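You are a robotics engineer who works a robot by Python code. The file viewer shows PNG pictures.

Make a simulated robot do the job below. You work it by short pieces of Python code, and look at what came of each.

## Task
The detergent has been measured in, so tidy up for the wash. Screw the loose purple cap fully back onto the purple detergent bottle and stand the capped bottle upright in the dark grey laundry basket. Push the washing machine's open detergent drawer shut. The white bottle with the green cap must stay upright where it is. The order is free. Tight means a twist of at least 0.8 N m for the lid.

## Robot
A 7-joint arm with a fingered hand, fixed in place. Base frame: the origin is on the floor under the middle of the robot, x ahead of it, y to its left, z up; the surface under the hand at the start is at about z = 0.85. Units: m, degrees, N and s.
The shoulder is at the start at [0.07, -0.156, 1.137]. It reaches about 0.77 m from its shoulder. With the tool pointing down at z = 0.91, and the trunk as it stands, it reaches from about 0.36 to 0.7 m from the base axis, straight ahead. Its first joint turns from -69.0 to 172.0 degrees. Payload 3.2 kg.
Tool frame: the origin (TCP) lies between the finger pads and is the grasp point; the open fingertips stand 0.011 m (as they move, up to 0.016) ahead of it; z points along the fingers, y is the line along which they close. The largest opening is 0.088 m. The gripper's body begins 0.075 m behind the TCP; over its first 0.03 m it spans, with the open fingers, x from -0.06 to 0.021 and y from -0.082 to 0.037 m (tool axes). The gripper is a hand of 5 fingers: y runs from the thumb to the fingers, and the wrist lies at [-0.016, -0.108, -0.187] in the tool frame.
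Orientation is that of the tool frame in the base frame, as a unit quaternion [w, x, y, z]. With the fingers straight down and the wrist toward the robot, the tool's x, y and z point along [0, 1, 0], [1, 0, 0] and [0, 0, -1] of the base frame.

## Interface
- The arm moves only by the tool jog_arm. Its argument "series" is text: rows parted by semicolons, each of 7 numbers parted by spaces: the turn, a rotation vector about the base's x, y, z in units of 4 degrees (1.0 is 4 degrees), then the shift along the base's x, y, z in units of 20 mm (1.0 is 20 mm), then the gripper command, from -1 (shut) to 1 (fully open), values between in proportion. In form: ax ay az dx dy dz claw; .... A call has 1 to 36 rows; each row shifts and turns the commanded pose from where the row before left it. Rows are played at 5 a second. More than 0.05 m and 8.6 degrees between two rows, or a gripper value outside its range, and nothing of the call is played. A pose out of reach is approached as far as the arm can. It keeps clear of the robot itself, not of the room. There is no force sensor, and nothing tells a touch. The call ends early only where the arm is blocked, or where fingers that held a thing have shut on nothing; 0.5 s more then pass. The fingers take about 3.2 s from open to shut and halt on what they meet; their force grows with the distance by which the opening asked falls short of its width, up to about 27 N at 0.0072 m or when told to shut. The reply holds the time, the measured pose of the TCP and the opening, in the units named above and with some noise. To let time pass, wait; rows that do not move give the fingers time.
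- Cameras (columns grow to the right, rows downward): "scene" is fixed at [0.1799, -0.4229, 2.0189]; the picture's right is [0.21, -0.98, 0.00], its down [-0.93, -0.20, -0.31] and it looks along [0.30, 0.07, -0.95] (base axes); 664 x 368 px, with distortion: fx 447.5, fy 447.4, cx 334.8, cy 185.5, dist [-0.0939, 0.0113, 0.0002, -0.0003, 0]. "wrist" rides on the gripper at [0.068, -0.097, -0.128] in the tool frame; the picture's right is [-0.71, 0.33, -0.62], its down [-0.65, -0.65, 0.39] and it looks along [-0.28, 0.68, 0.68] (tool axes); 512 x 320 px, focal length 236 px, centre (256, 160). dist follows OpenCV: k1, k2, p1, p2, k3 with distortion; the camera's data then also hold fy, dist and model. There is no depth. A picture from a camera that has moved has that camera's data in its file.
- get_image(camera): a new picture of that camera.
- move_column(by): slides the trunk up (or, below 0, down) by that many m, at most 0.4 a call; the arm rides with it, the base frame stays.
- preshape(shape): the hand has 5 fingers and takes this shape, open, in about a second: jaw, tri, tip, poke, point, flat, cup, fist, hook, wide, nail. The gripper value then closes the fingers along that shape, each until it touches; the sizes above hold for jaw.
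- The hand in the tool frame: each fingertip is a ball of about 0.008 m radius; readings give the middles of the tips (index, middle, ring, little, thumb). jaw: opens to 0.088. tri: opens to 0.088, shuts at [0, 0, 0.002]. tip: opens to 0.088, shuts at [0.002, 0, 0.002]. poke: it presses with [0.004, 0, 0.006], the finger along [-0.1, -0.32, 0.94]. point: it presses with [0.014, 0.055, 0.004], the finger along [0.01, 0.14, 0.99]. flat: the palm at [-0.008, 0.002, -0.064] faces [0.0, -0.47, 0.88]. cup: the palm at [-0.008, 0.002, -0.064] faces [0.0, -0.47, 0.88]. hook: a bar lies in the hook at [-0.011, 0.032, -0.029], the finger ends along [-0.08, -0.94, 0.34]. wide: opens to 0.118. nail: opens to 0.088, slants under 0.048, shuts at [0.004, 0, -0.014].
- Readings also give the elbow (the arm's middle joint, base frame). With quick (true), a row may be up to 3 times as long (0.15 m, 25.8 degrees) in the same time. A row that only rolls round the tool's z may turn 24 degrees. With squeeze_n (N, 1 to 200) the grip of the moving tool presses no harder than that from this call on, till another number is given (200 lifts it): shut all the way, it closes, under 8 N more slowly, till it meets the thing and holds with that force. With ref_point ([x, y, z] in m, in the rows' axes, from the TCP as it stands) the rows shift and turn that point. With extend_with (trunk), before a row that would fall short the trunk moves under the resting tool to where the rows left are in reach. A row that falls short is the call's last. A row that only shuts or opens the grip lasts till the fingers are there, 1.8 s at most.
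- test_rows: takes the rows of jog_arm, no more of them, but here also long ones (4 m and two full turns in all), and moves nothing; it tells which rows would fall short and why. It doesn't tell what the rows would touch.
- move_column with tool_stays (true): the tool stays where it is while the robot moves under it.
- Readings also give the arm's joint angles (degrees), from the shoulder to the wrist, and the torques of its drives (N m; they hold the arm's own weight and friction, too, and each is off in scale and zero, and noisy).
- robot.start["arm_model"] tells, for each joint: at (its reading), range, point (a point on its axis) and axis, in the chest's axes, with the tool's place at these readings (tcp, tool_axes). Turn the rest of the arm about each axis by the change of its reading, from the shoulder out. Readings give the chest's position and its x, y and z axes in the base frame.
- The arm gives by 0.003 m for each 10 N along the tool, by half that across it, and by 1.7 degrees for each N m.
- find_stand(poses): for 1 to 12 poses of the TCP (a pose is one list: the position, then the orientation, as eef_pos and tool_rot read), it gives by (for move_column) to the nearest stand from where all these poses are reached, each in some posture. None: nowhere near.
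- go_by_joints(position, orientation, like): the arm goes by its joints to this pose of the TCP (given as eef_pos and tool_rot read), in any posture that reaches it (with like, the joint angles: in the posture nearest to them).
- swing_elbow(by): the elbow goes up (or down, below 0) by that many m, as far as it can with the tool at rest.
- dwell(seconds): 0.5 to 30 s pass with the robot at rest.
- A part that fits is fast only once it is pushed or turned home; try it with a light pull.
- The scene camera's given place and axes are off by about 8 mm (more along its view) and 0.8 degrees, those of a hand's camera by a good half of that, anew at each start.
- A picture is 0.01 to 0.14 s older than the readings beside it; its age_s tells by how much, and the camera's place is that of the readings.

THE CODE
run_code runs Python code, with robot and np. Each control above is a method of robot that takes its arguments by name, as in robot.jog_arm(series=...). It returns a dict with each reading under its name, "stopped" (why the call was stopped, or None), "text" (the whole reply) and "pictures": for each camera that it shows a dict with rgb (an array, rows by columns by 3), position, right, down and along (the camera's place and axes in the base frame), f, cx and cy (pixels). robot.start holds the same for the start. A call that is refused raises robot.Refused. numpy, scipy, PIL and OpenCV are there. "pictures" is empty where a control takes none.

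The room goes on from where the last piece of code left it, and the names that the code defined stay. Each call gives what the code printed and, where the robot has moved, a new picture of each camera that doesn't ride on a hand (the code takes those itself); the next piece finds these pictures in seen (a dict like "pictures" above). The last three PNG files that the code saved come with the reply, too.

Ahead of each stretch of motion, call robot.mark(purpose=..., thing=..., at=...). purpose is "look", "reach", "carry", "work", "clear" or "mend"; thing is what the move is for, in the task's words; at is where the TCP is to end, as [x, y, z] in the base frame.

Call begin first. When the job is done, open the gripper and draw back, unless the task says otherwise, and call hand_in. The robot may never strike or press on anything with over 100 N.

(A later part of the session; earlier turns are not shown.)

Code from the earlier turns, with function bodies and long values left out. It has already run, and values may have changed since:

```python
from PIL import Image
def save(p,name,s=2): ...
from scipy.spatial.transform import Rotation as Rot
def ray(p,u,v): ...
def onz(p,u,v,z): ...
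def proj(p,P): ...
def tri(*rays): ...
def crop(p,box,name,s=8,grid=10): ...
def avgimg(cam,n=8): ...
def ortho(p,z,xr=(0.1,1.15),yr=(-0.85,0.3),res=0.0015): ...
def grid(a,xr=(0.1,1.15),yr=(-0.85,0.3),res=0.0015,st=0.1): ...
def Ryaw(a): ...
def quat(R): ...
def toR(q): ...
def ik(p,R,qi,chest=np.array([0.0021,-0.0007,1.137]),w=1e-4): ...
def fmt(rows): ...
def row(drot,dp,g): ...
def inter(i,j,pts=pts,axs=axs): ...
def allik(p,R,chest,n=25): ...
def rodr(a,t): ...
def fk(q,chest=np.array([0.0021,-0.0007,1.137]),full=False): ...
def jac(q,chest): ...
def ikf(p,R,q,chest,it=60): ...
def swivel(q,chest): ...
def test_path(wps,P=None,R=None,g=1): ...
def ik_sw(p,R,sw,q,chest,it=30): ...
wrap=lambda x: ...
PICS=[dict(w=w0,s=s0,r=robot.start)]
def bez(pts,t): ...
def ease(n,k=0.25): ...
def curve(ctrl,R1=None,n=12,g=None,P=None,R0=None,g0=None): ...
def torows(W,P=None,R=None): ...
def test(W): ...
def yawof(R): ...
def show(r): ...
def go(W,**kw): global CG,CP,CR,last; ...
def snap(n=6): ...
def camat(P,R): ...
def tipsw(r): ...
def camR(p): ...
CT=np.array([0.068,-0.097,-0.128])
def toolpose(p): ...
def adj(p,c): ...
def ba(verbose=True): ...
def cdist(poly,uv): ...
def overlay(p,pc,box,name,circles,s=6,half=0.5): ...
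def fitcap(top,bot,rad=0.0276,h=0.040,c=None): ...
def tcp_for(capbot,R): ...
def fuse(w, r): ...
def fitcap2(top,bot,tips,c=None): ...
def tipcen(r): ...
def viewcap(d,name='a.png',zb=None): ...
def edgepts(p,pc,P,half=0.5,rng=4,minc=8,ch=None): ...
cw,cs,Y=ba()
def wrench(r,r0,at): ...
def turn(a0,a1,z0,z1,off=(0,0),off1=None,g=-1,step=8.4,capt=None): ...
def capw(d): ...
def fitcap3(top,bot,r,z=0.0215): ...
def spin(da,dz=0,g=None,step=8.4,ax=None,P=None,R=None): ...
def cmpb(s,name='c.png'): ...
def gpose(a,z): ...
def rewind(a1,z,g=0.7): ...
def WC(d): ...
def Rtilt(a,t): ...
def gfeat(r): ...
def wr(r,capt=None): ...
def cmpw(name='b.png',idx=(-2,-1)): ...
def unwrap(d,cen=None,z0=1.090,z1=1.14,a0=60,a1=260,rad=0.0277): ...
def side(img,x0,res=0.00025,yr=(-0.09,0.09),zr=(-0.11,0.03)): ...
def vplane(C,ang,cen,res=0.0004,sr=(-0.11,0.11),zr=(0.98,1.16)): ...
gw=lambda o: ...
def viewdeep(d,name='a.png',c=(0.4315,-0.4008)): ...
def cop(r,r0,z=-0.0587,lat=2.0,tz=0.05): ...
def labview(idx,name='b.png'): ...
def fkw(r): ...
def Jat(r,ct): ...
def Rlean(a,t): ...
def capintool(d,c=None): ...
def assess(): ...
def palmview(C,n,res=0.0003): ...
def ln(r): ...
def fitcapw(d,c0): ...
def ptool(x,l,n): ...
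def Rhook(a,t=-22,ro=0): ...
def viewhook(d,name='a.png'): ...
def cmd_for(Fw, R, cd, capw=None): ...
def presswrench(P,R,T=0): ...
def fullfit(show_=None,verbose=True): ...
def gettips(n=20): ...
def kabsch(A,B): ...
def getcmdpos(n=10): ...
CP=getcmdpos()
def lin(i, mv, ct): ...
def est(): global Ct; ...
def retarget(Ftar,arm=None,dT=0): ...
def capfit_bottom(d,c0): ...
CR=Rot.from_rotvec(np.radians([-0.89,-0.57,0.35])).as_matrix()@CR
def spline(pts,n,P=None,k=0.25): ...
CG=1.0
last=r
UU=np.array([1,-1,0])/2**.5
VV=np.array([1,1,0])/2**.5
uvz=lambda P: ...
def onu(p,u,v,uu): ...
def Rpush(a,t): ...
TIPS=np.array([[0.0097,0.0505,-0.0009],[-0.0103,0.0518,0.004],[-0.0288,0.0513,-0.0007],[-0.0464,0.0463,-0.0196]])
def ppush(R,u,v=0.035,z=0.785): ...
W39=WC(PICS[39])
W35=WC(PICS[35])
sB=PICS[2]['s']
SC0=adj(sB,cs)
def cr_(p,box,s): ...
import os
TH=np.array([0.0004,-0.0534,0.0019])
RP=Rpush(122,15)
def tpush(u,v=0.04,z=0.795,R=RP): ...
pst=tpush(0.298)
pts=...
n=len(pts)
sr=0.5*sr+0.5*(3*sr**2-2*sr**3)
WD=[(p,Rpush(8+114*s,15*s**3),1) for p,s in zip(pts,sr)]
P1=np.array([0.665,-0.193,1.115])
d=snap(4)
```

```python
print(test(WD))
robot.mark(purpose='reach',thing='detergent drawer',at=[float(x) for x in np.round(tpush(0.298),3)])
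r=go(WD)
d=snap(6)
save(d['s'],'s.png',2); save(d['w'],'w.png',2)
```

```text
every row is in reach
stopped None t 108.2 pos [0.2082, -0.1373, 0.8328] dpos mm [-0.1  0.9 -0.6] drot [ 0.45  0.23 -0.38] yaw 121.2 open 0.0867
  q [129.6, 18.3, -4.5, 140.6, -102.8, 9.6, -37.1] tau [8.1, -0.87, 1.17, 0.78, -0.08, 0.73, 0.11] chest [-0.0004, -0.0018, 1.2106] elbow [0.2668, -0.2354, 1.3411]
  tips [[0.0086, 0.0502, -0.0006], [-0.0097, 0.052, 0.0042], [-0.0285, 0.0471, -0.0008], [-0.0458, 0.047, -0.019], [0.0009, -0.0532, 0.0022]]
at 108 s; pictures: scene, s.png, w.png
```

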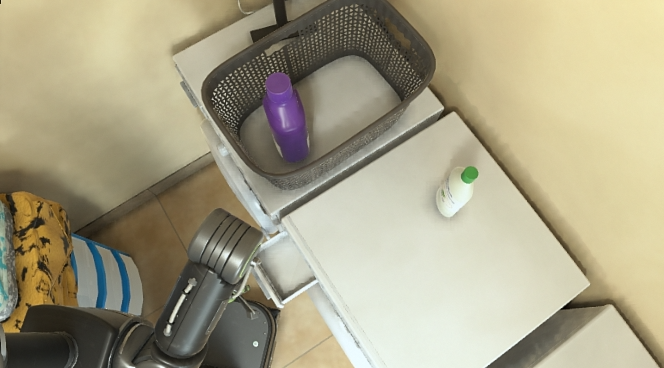

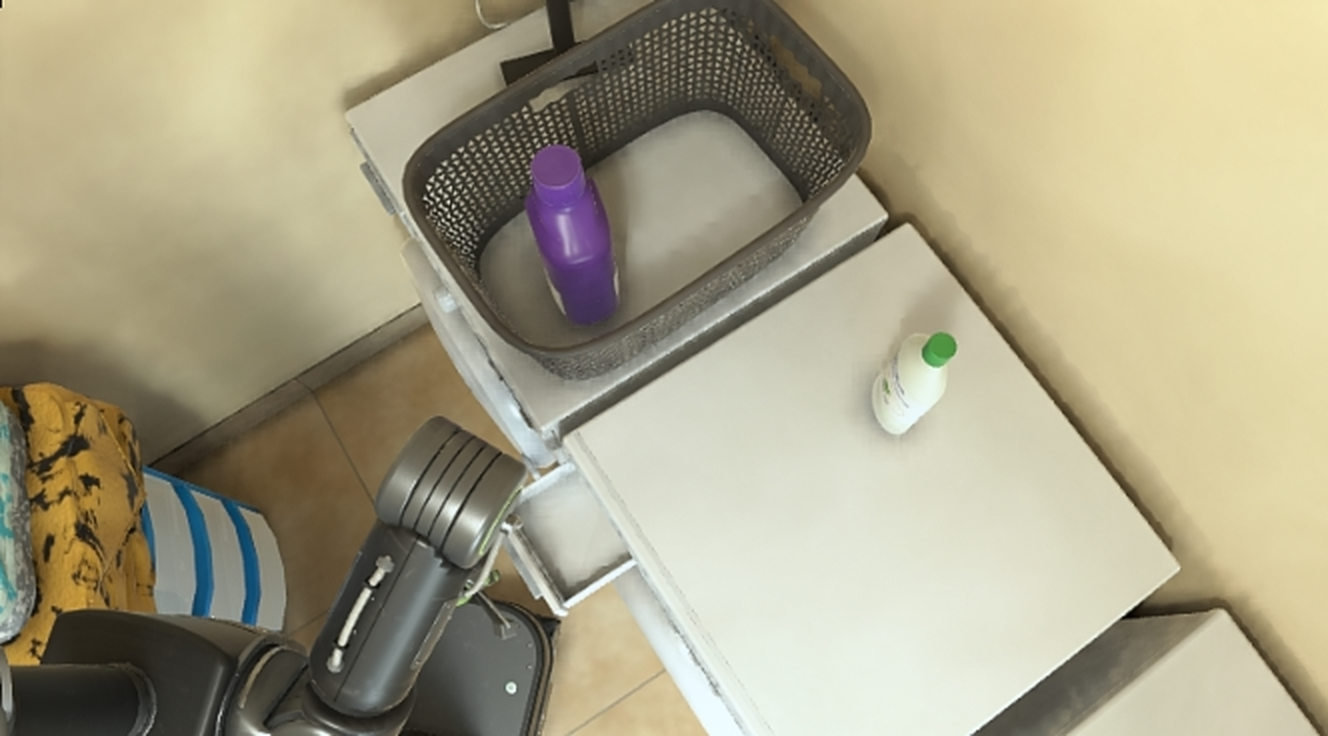

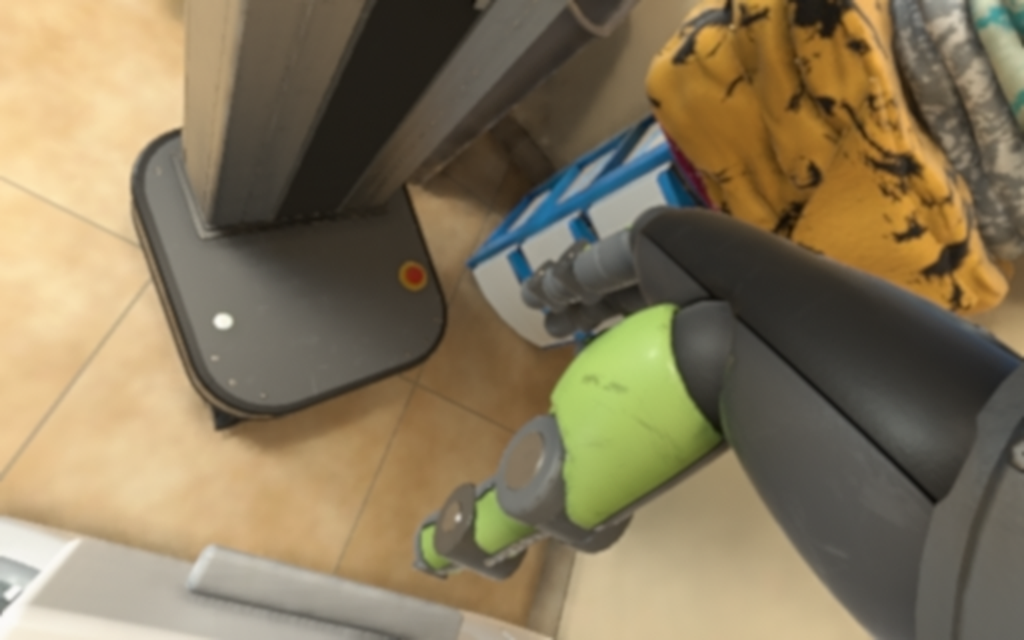

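```python
w=WC(d); sc=adj(d['s'],cs)
print(uvz(np.array(w['position'])))
crop(d['w'],(0,240,300,320),'c1.png',5,10)
crop(sB,(235,225,325,315),'c2.png',11,5)
def P(u,v,z): return UU*u+VV*v+np.array([0,0,z])
for p in [(0.333,-0.047,0.817),(0.333,-0.047,0.734),(0.345,-0.047,0.817),(0.333,0.13,0.817),(0.333,0.13,0.734),(0.32,-0.01,0.78),(0.32,0.09,0.78)]:
    print(p,np.round(proj(w,P(*p)),1),np.round(proj(sc,P(*p)),1))
```

```text
[ 0.2906 -0.0369  0.9722]
(0.333, -0.047, 0.817) [[  2.6 297.6]] [[277.7 307.8]]
(0.333, -0.047, 0.734) [[ 35.7 264.4]] [[281.3 309. ]]
(0.345, -0.047, 0.817) [[-19.2 329.7]] [[281.6 305.2]]
(0.333, 0.13, 0.817) [[288.9 350.2]] [[243.4 251. ]]
(0.333, 0.13, 0.734) [[234.2 313.2]] [[249.  255.7]]
(0.32, -0.01, 0.78) [[103.8 272.1]] [[268.1 299.2]]
(0.32, 0.09, 0.78) [[228.7 304.9]] [[249.2 267.9]]
at 108 s; pictures: c1.png, c2.png
```

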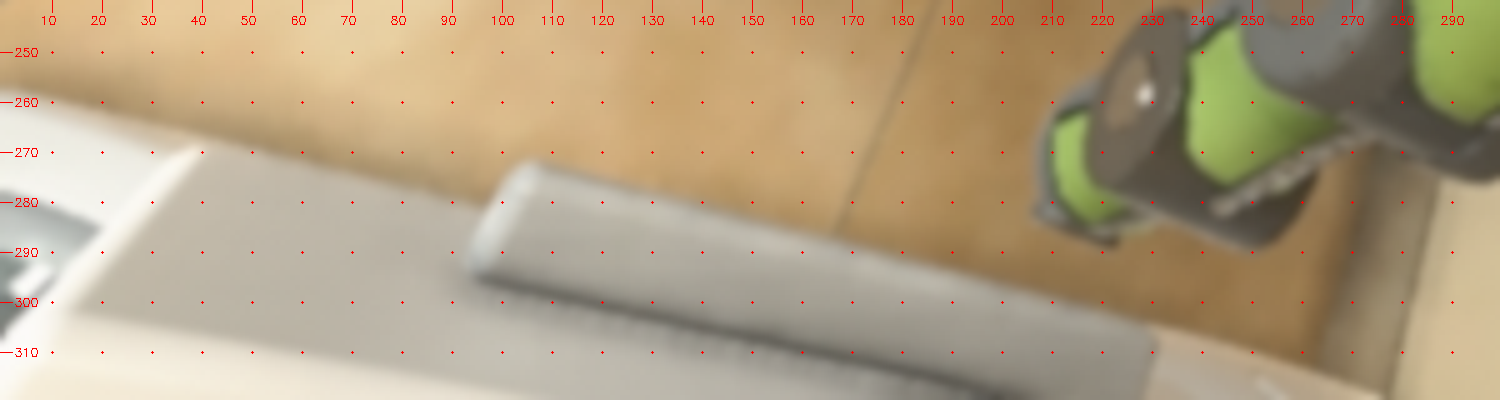

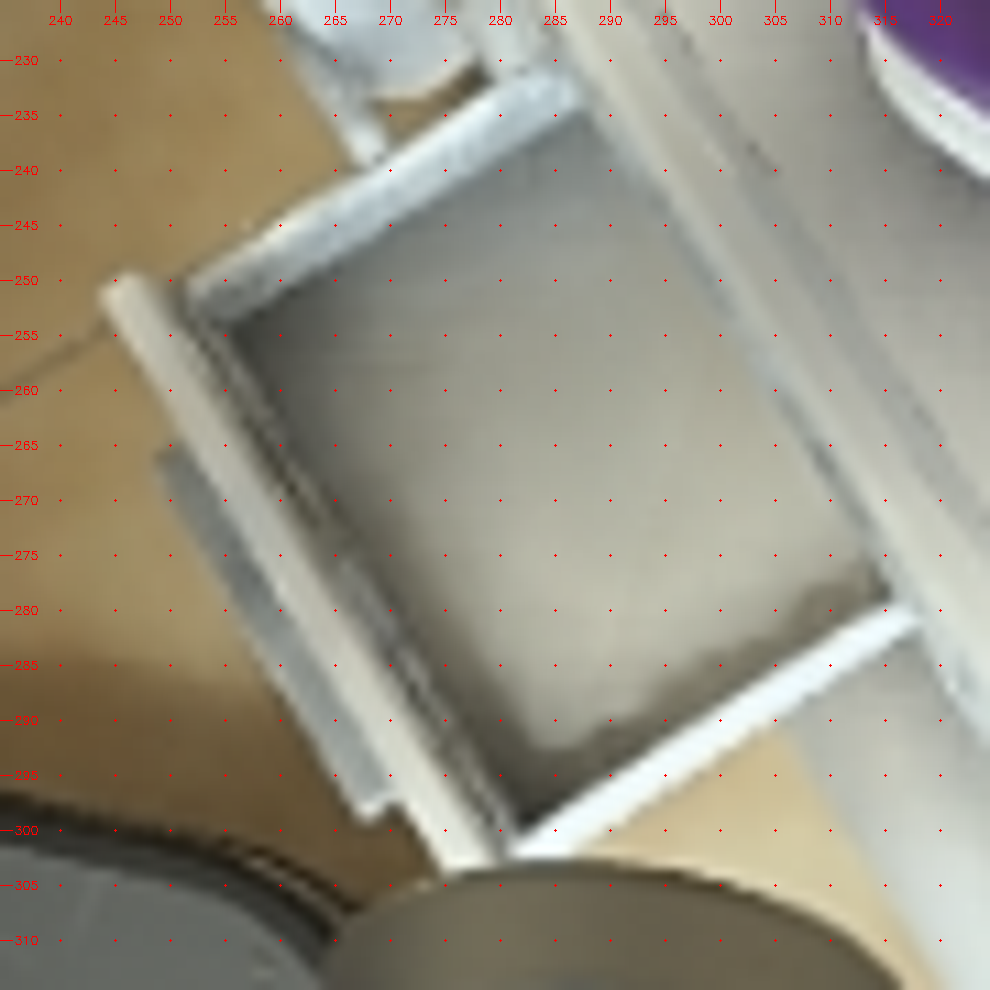

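```python
for px in [(12,301),(40,269),(94,295),(190,318)]:
    for u in (0.333,0.336): print(px,u,np.round(uvz(onu(w,*px,u)),4))
for px in [(104,273),(231,306)]:
    for z in (0.77,0.78,0.79): print(px,z,np.round(uvz(onz(w,*px,z)),4))
print(TH, RP)
# hand points along the push
pts=dict(thumb=TH,wrist=np.array([-0.016,-0.108,-0.187]),cam=np.array([0.068,-0.097,-0.128]),body=np.array([0,-0.082,-0.075]),body2=np.array([0,-0.082,-0.105]),th2=np.array([0,-0.061,-0.03]))
for k,p in pts.items(): print(k,np.round(uvz(tpush(0.44)+RP@p),3))
```

```text
(12, 301) 0.333 [ 0.333  -0.0432  0.8191]
(12, 301) 0.336 [ 0.336  -0.0437  0.8083]
(40, 269) 0.333 [ 0.333  -0.0428  0.7453]
(40, 269) 0.336 [ 0.336  -0.0432  0.7293]
(94, 295) 0.333 [ 0.333  -0.0088  0.7812]
(94, 295) 0.336 [ 0.336  -0.0068  0.7676]
(190, 318) 0.333 [0.333  0.0569 0.7868]
(190, 318) 0.336 [0.336  0.0636 0.7737]
(104, 273) 0.77 [ 0.322  -0.0082  0.77  ]
(104, 273) 0.78 [ 0.3204 -0.0096  0.78  ]
(104, 273) 0.79 [ 0.3189 -0.0111  0.79  ]
(231, 306) 0.77 [0.3219 0.0992 0.77  ]
(231, 306) 0.78 [0.3204 0.0925 0.78  ]
(231, 306) 0.79 [0.3188 0.0858 0.79  ]
[ 0.0004 -0.0534  0.0019] [[-0.8426 -0.5064  0.183 ]
 [-0.5353  0.8246 -0.183 ]
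 [-0.0582 -0.2522 -0.9659]]
thumb [0.432 0.04  0.795]
wrist [0.438 0.044 0.992]
cam [ 0.425 -0.036  0.928]
body [0.439 0.034 0.876]
body2 [0.431 0.034 0.906]
th2 [0.431 0.039 0.828]
at 108 s; pictures: none, as the robot has not moved
```

```python
try:
    for a,b,c in [((179.5,81.5),(61.5,110),(29.5,16.5)),((193,106),(56.5,141),(18,34.5))]:
        X=tri([(SC0,*a),(W39,*b),(W35,*c)]); print(X, uvz(X[0] if isinstance(X,tuple) else X))
    X=tri([(SC0,174.5,65),(W39,71,93.5)]); print(X, uvz(X[0] if isinstance(X,tuple) else X))
except Exception as e: print(e)
for px,z in [((179.5,81.5),0.78),((193,106),0.78),((174.5,65),0.817),((172.5,56),0.85),((272,215),0.85),((281,219),0.85),((370,365),0.85)]:
    print(px,z,np.round(uvz(onz(sc,*px,z)),4))
crop(d['s'],(160,40,240,130),'c1.png',10,5)
```

```text
too many values to unpack (expected 2)
(179.5, 81.5) 0.78 [0.4251 0.7169 0.78  ]
(193, 106) 0.78 [0.4213 0.6149 0.78  ]
(174.5, 65) 0.817 [0.4385 0.7525 0.817 ]
(172.5, 56) 0.85 [0.4473 0.7597 0.85  ]
(272, 215) 0.85 [0.4482 0.1635 0.85  ]
(281, 219) 0.85 [0.4626 0.141  0.85  ]
(370, 365) 0.85 [ 0.4523 -0.2909  0.85  ]
at 108 s; pictures: c1.png
```

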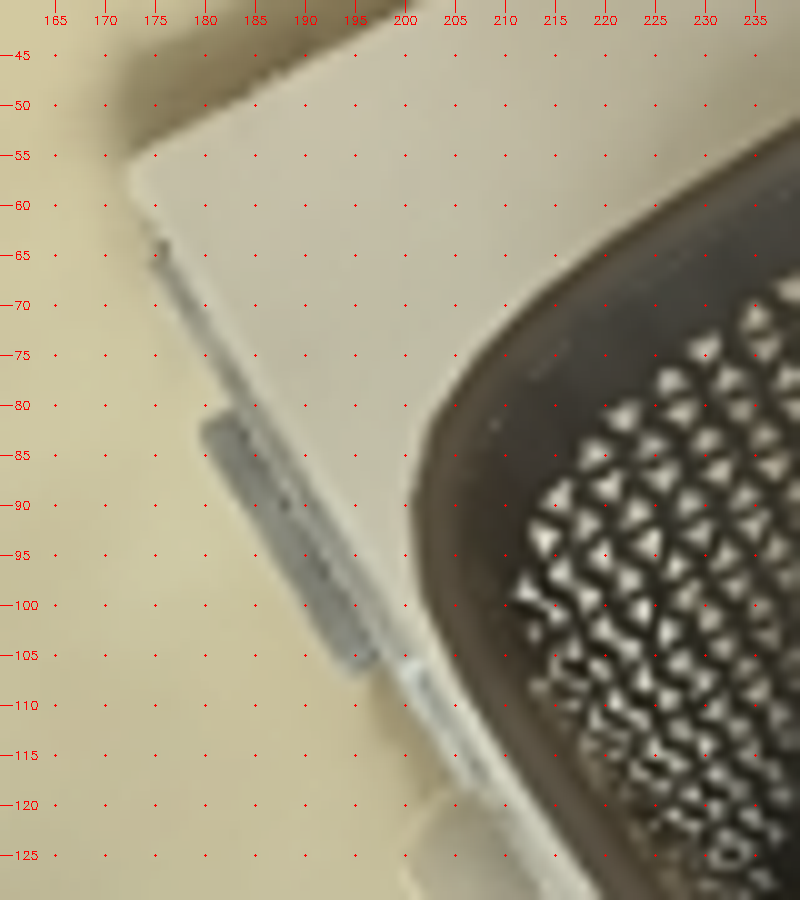

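```python
ZP=0.801
path=spline([tpush(0.305,z=0.818),tpush(0.322,z=ZP+0.001),tpush(0.345,z=ZP),tpush(0.449,z=ZP)],16)
W=[(p,RP,1) for p in path]
for p in path: print(np.round(uvz(p+RP@TH)+[0.008,0,0],4))
t=test(W); print(t)
if 'every row' in t:
    robot.mark(purpose='work',thing='detergent drawer',at=[float(x) for x in np.round(tpush(0.452,z=ZP),3)])
    r=go(W)
    print('lag uvz',uvz(np.array(r['eef_pos'])-CP)*1000)
    d=snap(6)
    crop(d['s'],(230,200,350,320),'c1.png',8,10); save(d['w'],'w.png',2)
```

```text
[0.3035 0.0374 0.8419]
[0.3034 0.038  0.8348]
[0.3041 0.039  0.8251]
[0.3065 0.0404 0.814 ]
[0.318  0.0401 0.8032]
[0.3312 0.04   0.8013]
[0.346 0.04  0.801]
[0.3602 0.04   0.801 ]
[0.3745 0.04   0.801 ]
[0.3887 0.04   0.801 ]
[0.4029 0.04   0.801 ]
[0.4172 0.04   0.801 ]
[0.43  0.04  0.801]
[0.4398 0.04   0.801 ]
[0.4463 0.04   0.801 ]
[0.449 0.04  0.801]
every row is in reach
stopped None t 111.7 pos [0.313, -0.2389, 0.7886] dpos mm [-0.1  0.1 -0.8] drot [ 0.43  0.35 -0.42] yaw 121.2 open 0.0864
  q [112.6, 5.5, -20.3, 107.4, -119.8, 40.3, -16.2] tau [12.59, -0.24, -3.24, -1.01, -0.09, 0.5, 0.02] chest [-0.0001, -0.0017, 1.2106] elbow [0.3061, -0.1917, 1.2829]
  tips [[0.0086, 0.0502, -0.0006], [-0.0097, 0.052, 0.0042], [-0.0285, 0.0471, -0.0008], [-0.0458, 0.047, -0.019], [0.0001, -0.0516, 0.0028]]
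lag uvz [-0.1 -0.  -0.8]
at 112 s; pictures: scene, c1.png, w.png
```

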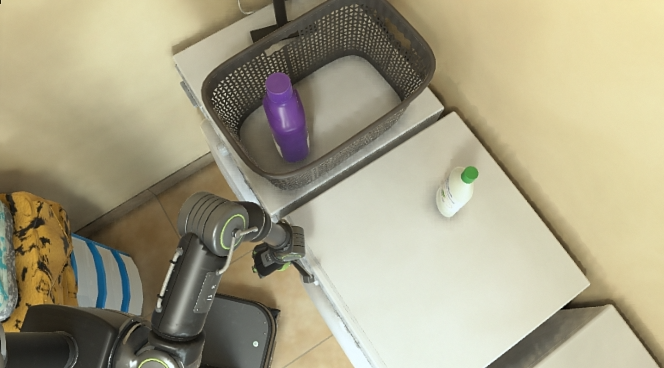

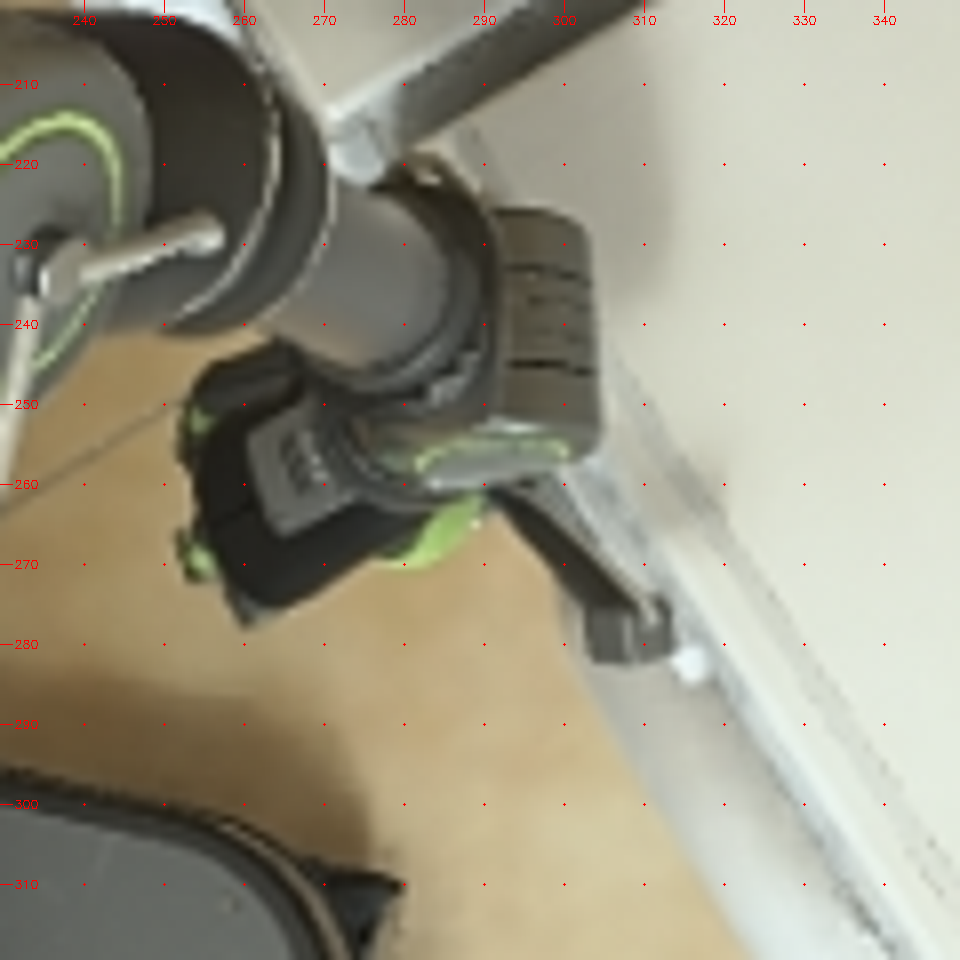

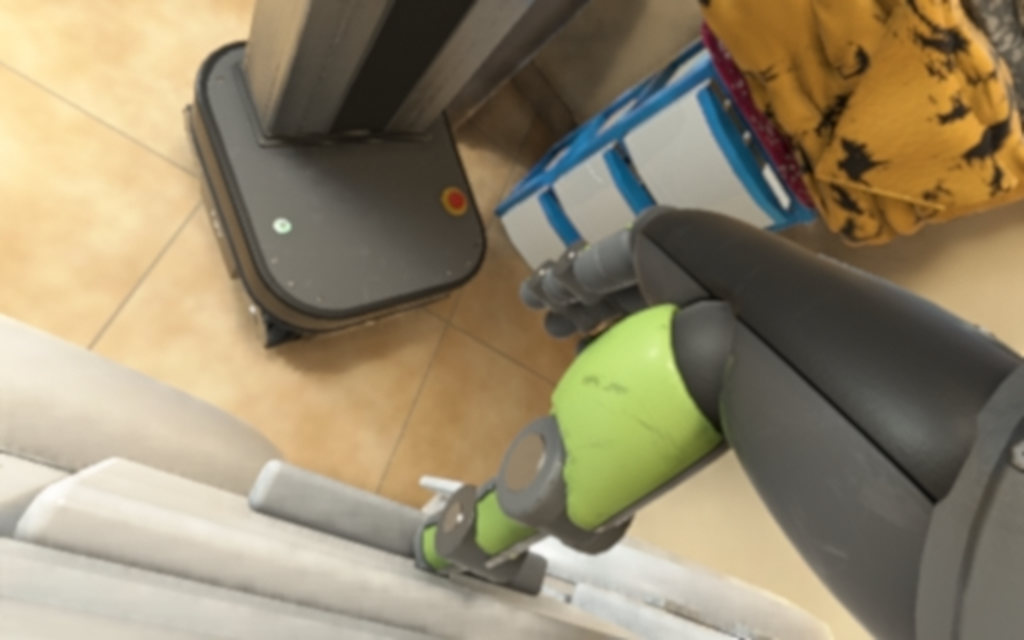

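```python
dA=d; w=WC(d); print(uvz(np.array(w['position'])))
a=d['w']['rgb'].astype(float); e=dict(d['w']); e['rgb']=np.clip((a-130)*2.2,0,255).astype(np.uint8)
crop(e,(0,205,180,320),'c1.png',8,10)
for px in [(18,266),(8,268),(36,242),(23,244),(58,229)]:
    print(px,np.round(uvz(onz(w,*px,0.817)),4),np.round(uvz(onz(w,*px,0.74)),4))
for px in [(0,268),(100,292),(200,316),(0,297),(90,318)]:
    print(px,np.round(uvz(onz(w,*px,0.85)),4),np.round(uvz(onz(w,*px,0.83)),4),np.round(uvz(onz(w,*px,0.817)),4))
```

```text
[ 0.4358 -0.0339  0.9277]
(18, 266) [ 0.4569 -0.0427  0.817 ] [ 0.4716 -0.0488  0.74  ]
(8, 268) [ 0.458  -0.0446  0.817 ] [ 0.4735 -0.0521  0.74  ]
(36, 242) [ 0.4491 -0.0423  0.817 ] [ 0.4583 -0.0482  0.74  ]
(23, 244) [ 0.4506 -0.0451  0.817 ] [ 0.461  -0.0528  0.74  ]
(58, 229) [ 0.4435 -0.039   0.817 ] [ 0.4488 -0.0426  0.74  ]
(0, 268) [ 0.4517 -0.0427  0.85  ] [ 0.4558 -0.0449  0.83  ] [ 0.4585 -0.0464  0.817 ]
(100, 292) [ 0.452  -0.0216  0.85  ] [ 0.4562 -0.0185  0.83  ] [ 0.4589 -0.0164  0.817 ]
(200, 316) [0.4524 0.0083 0.85  ] [0.4567 0.0192 0.83  ] [0.4594 0.0262 0.817 ]
(0, 297) [ 0.4569 -0.0395  0.85  ] [ 0.4623 -0.041   0.83  ] [ 0.4658 -0.0419  0.817 ]
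(90, 318) [ 0.4578 -0.0208  0.85  ] [ 0.4634 -0.0175  0.83  ] [ 0.4671 -0.0153  0.817 ]
at 112 s; pictures: c1.png
```

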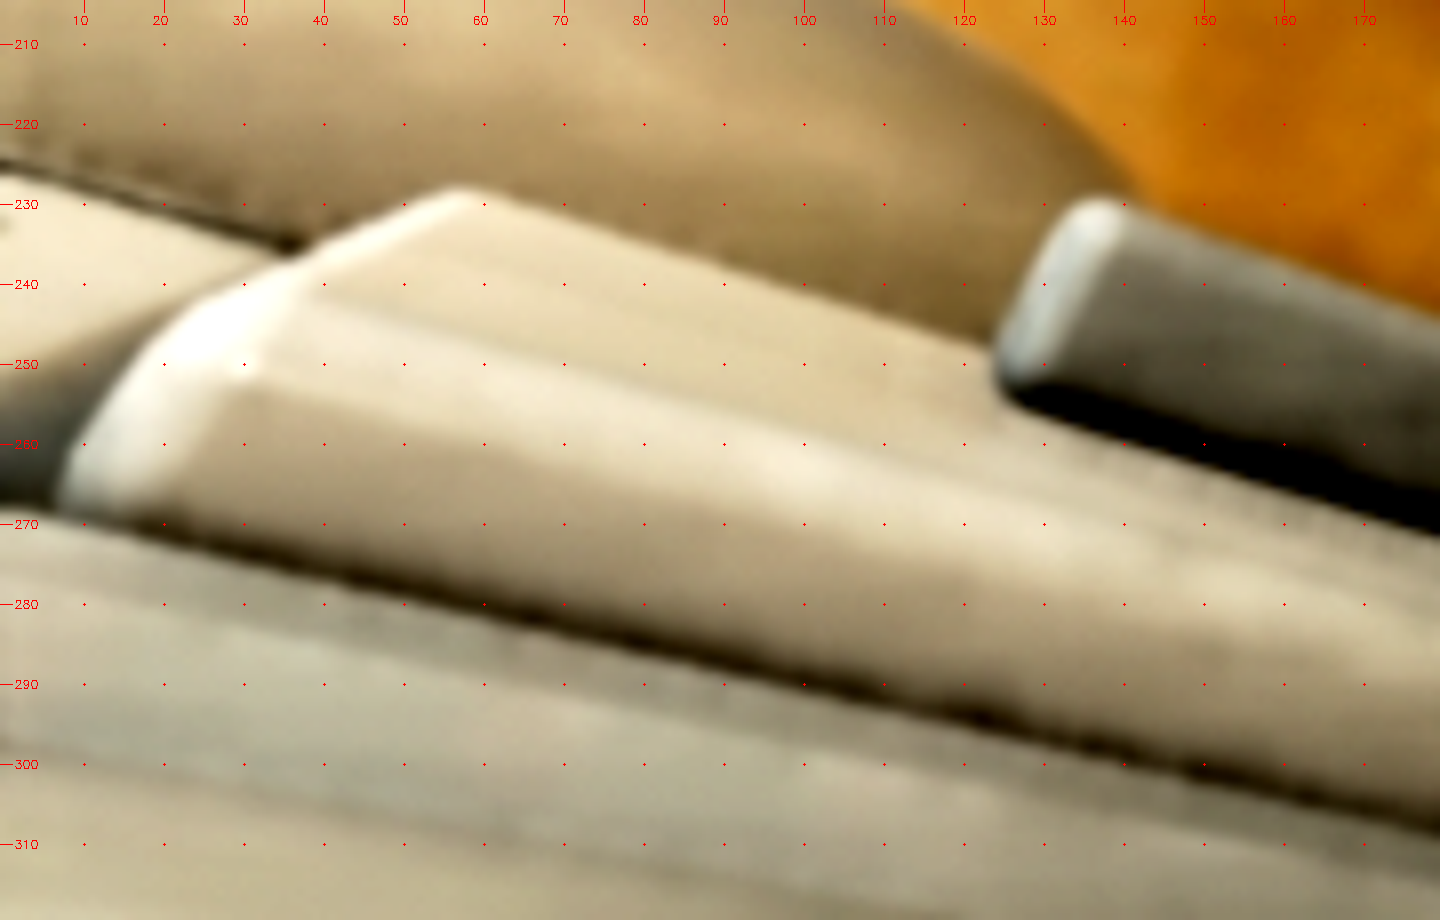

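```python
r=go([(tpush(0.452,z=ZP),RP,1),(tpush(0.455,z=ZP),RP,1)])
print('lag uvz',uvz(np.array(r['eef_pos'])-CP)*1000)
def thumbu(r):
    q=r['tool_rot'];R=Rot.from_quat([q[1],q[2],q[3],q[0]]).as_matrix()
    return uvz(np.array(r['eef_pos'])+R@np.array(r['fingertips'][4]))
print(thumbu(dA['r']),thumbu(r))
d=snap(6); dB=d; w=WC(d)
a=d['w']['rgb'].astype(float); e=dict(d['w']); e['rgb']=np.clip((a-130)*2.2,0,255).astype(np.uint8)
crop(e,(0,185,180,320),'c1.png',8,10); save(d['w'],'w.png',2)
```

```text
stopped None t 112.6 pos [0.317, -0.243, 0.7893] dpos mm [-0.3  0.2 -0.1] drot [ 0.23  0.17 -0.39] yaw 121.2 open 0.0882
  q [112.3, 5.5, -20.9, 106.2, -120.2, 41.1, -15.6] tau [13.24, -0.33, -3.18, -1.33, 0.15, -0.15, -0.06] chest [-0.0009, -0.0019, 1.2123] elbow [0.3092, -0.1882, 1.2808]
  tips [[0.0086, 0.0502, -0.0006], [-0.0097, 0.052, 0.0042], [-0.0285, 0.0471, -0.0008], [-0.0458, 0.047, -0.019], [0.0001, -0.0507, 0.003]]
lag uvz [-0.4 -0.1 -0.1]
[0.4395 0.0403 0.7984] [0.4444 0.0405 0.7989]
at 113 s; pictures: scene, c1.png, w.png
```

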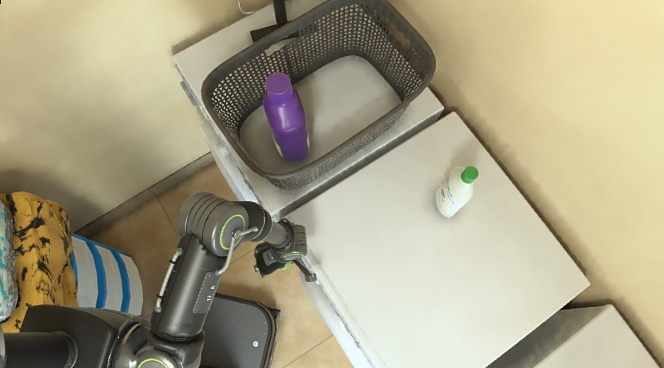

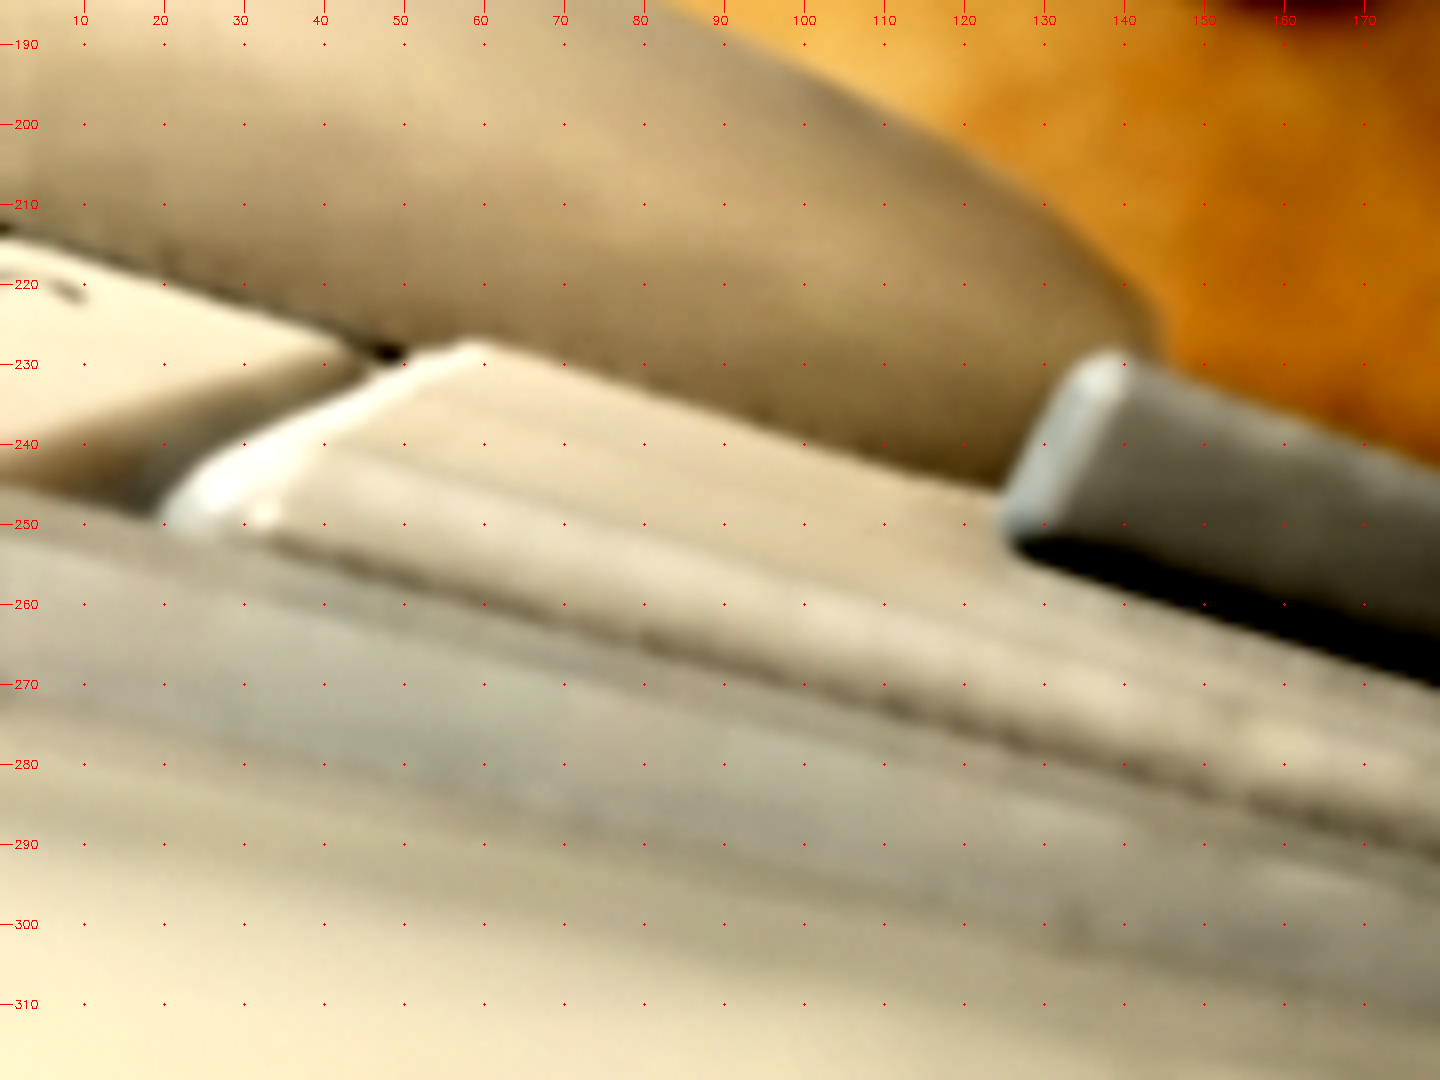

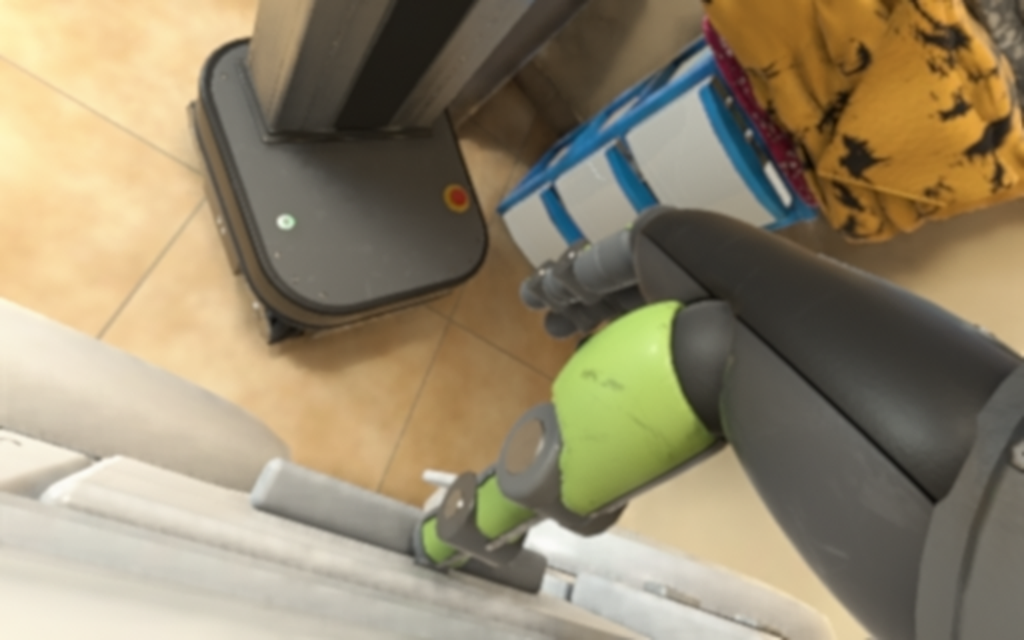

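```python
wa,wb=WC(dA),WC(dB)
print(uvz(np.array(wa['position'])),uvz(np.array(wb['position'])))
for z in (0.85,0.84,0.83,0.82):
    print(z,'edge',np.round(uvz(onz(wa,100,290.5,z)),4),np.round(uvz(onz(wb,100,270,z)),4))
print('handle',np.round(uvz(onz(wa,136,230,0.78)),4),np.round(uvz(onz(wb,138,228.5,0.78)),4))
for z in (0.83,0.82):
    print('IP',z,np.round(uvz(onz(wa,250,290,z)),4),np.round(uvz(onz(wb,250,282,z)),4))
def enh(p,lo=60,g=1.4):
    e=dict(p); e['rgb']=np.clip((p['rgb'].astype(float)-lo)*g,0,255).astype(np.uint8); return e
crop(enh(dA['w'],20,1.2),(180,200,340,320),'c1.png',8,10)
crop(enh(dB['w'],20,1.2),(180,200,340,320),'c2.png',8,10)
crop(enh(dB['s'],90,1.6),(290,245,360,330),'c3.png',12,5)
```

```text
[ 0.4358 -0.0339  0.9277] [ 0.441  -0.0337  0.9286]
0.85 edge [ 0.4517 -0.0218  0.85  ] [ 0.453  -0.0238  0.85  ]
0.84 edge [ 0.4537 -0.0203  0.84  ] [ 0.4545 -0.0226  0.84  ]
0.83 edge [ 0.4558 -0.0187  0.83  ] [ 0.456  -0.0213  0.83  ]
0.82 edge [ 0.4578 -0.0171  0.82  ] [ 0.4575 -0.0201  0.82  ]
handle [ 0.4352 -0.0091  0.78  ] [ 0.4399 -0.0081  0.78  ]
IP 0.83 [0.4429 0.039  0.83  ] [0.4455 0.0387 0.83  ]
IP 0.82 [0.4437 0.0464 0.82  ] [0.4459 0.046  0.82  ]
at 113 s; pictures: c1.png, c2.png, c3.png
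```

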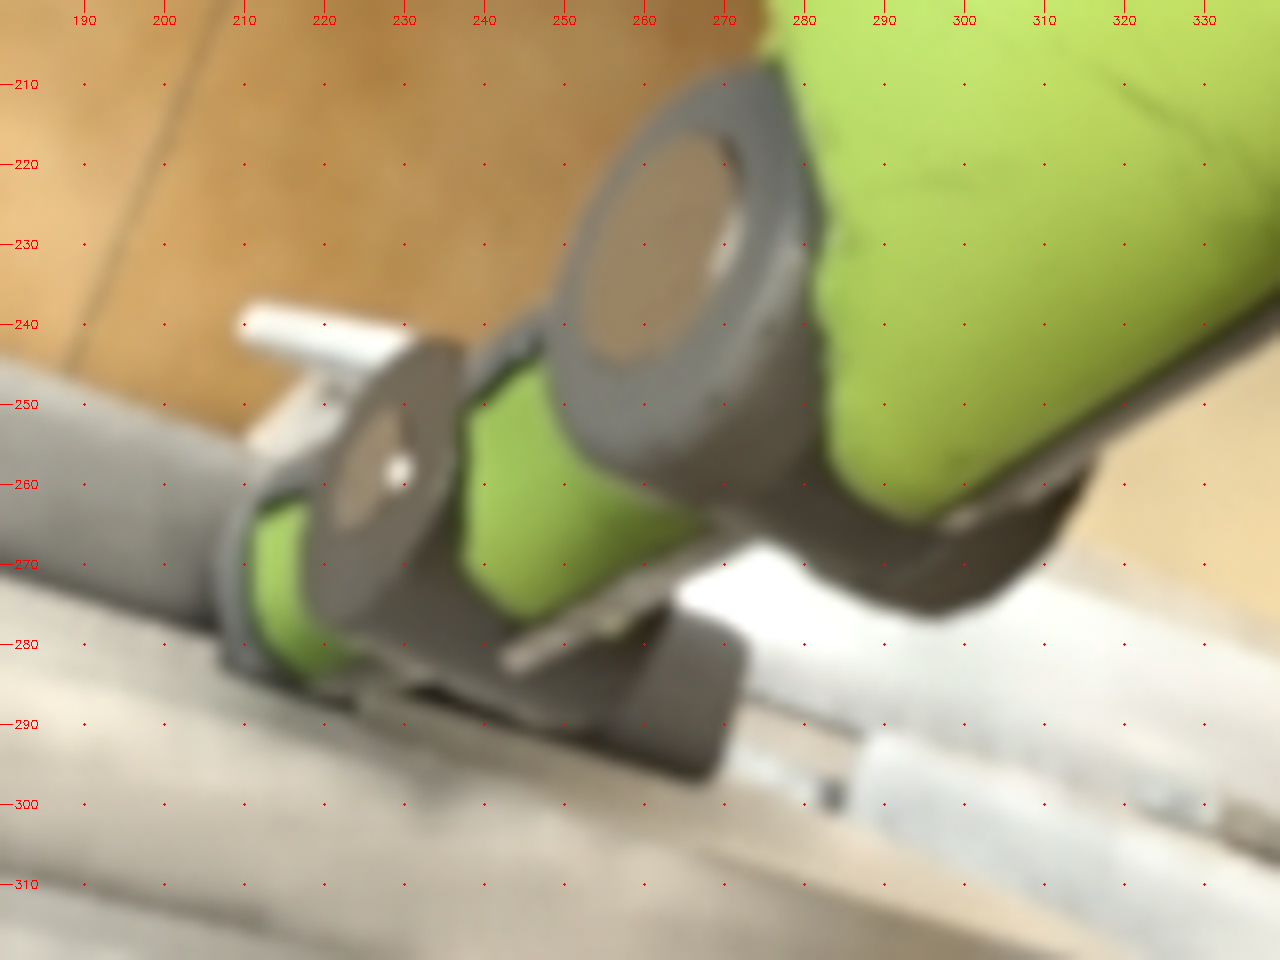

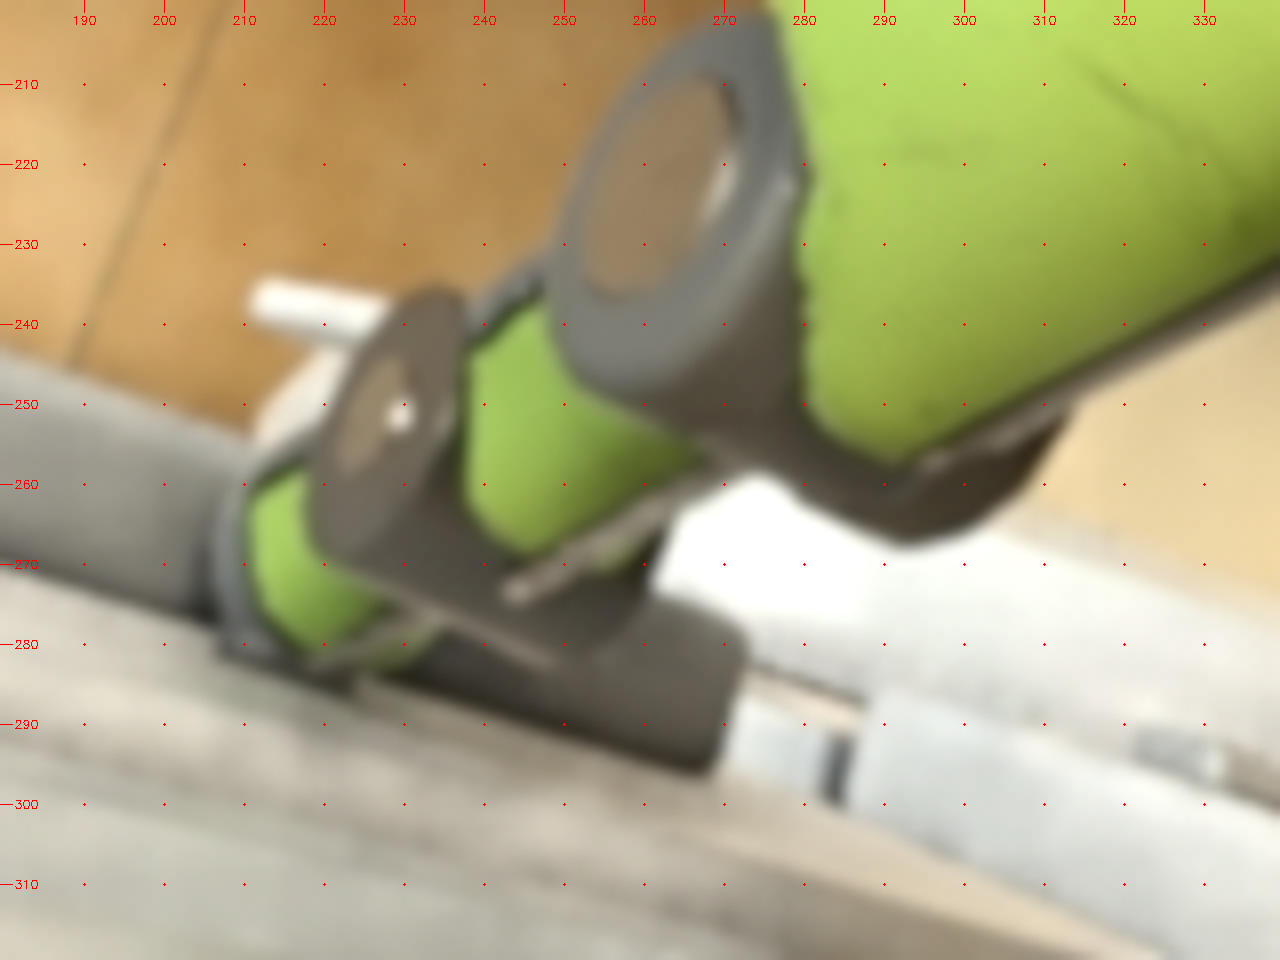

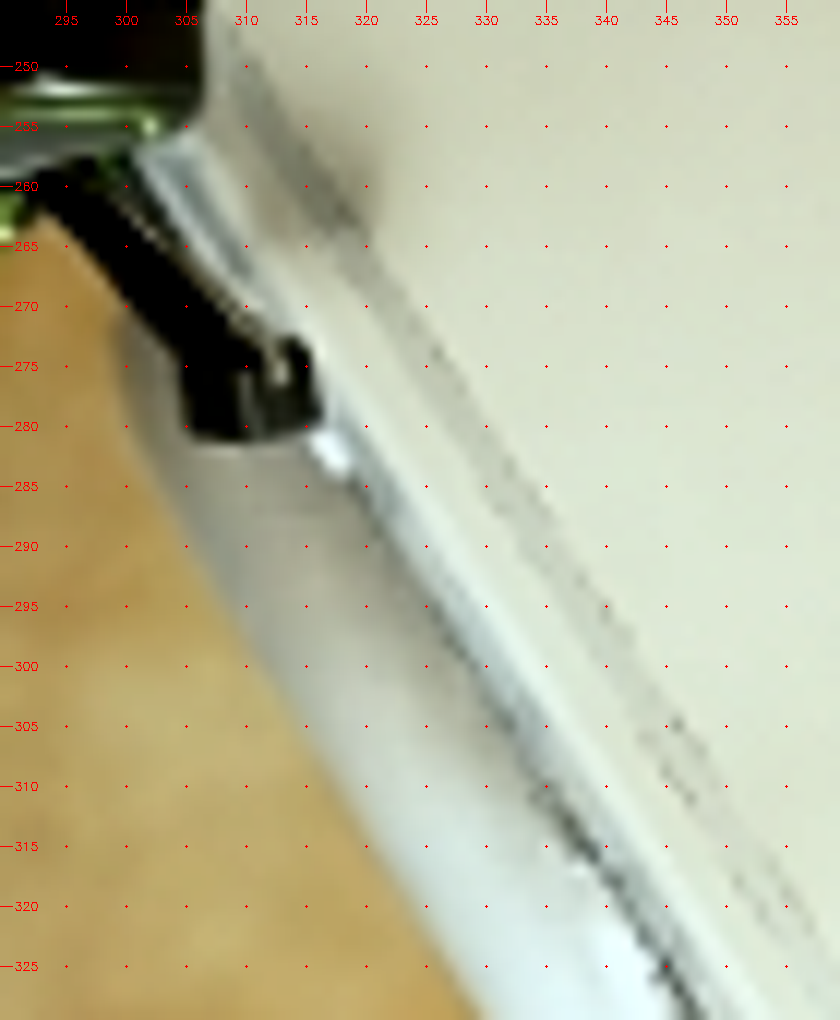

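```python
r=go([(tpush(0.459,z=ZP),RP,1),(tpush(0.463,z=ZP),RP,1)])
print('lag uvz',uvz(np.array(r['eef_pos'])-CP)*1000)
print(thumbu(dA['r']),thumbu(dB['r']),thumbu(r))
d=snap(6); dC=d; wc=WC(d)
crop(enh(d['w'],130,2.2),(0,185,180,320),'c1.png',8,10); save(d['w'],'w.png',2)
```

```text
stopped None t 113.5 pos [0.3195, -0.2469, 0.7891] dpos mm [-3.5  2.  -0.3] drot [ 0.32  0.32 -0.43] yaw 121.2 open 0.087
  q [111.9, 5.5, -21.5, 105.1, -120.7, 42.2, -15.0] tau [14.52, -0.2, -4.53, -2.99, 0.31, -1.32, -0.15] chest [-0.0005, -0.0, 1.2115] elbow [0.3089, -0.1911, 1.2792]
  tips [[0.0086, 0.0502, -0.0006], [-0.0097, 0.052, 0.0042], [-0.0287, 0.0492, -0.0002], [-0.0458, 0.047, -0.019], [0.0011, -0.0476, 0.0025]]
lag uvz [-3.8 -1.1 -0.3]
[0.4395 0.0403 0.7984] [0.4444 0.0405 0.7989] [0.4457 0.0392 0.7983]
at 113 s; pictures: scene, c1.png, w.png
```

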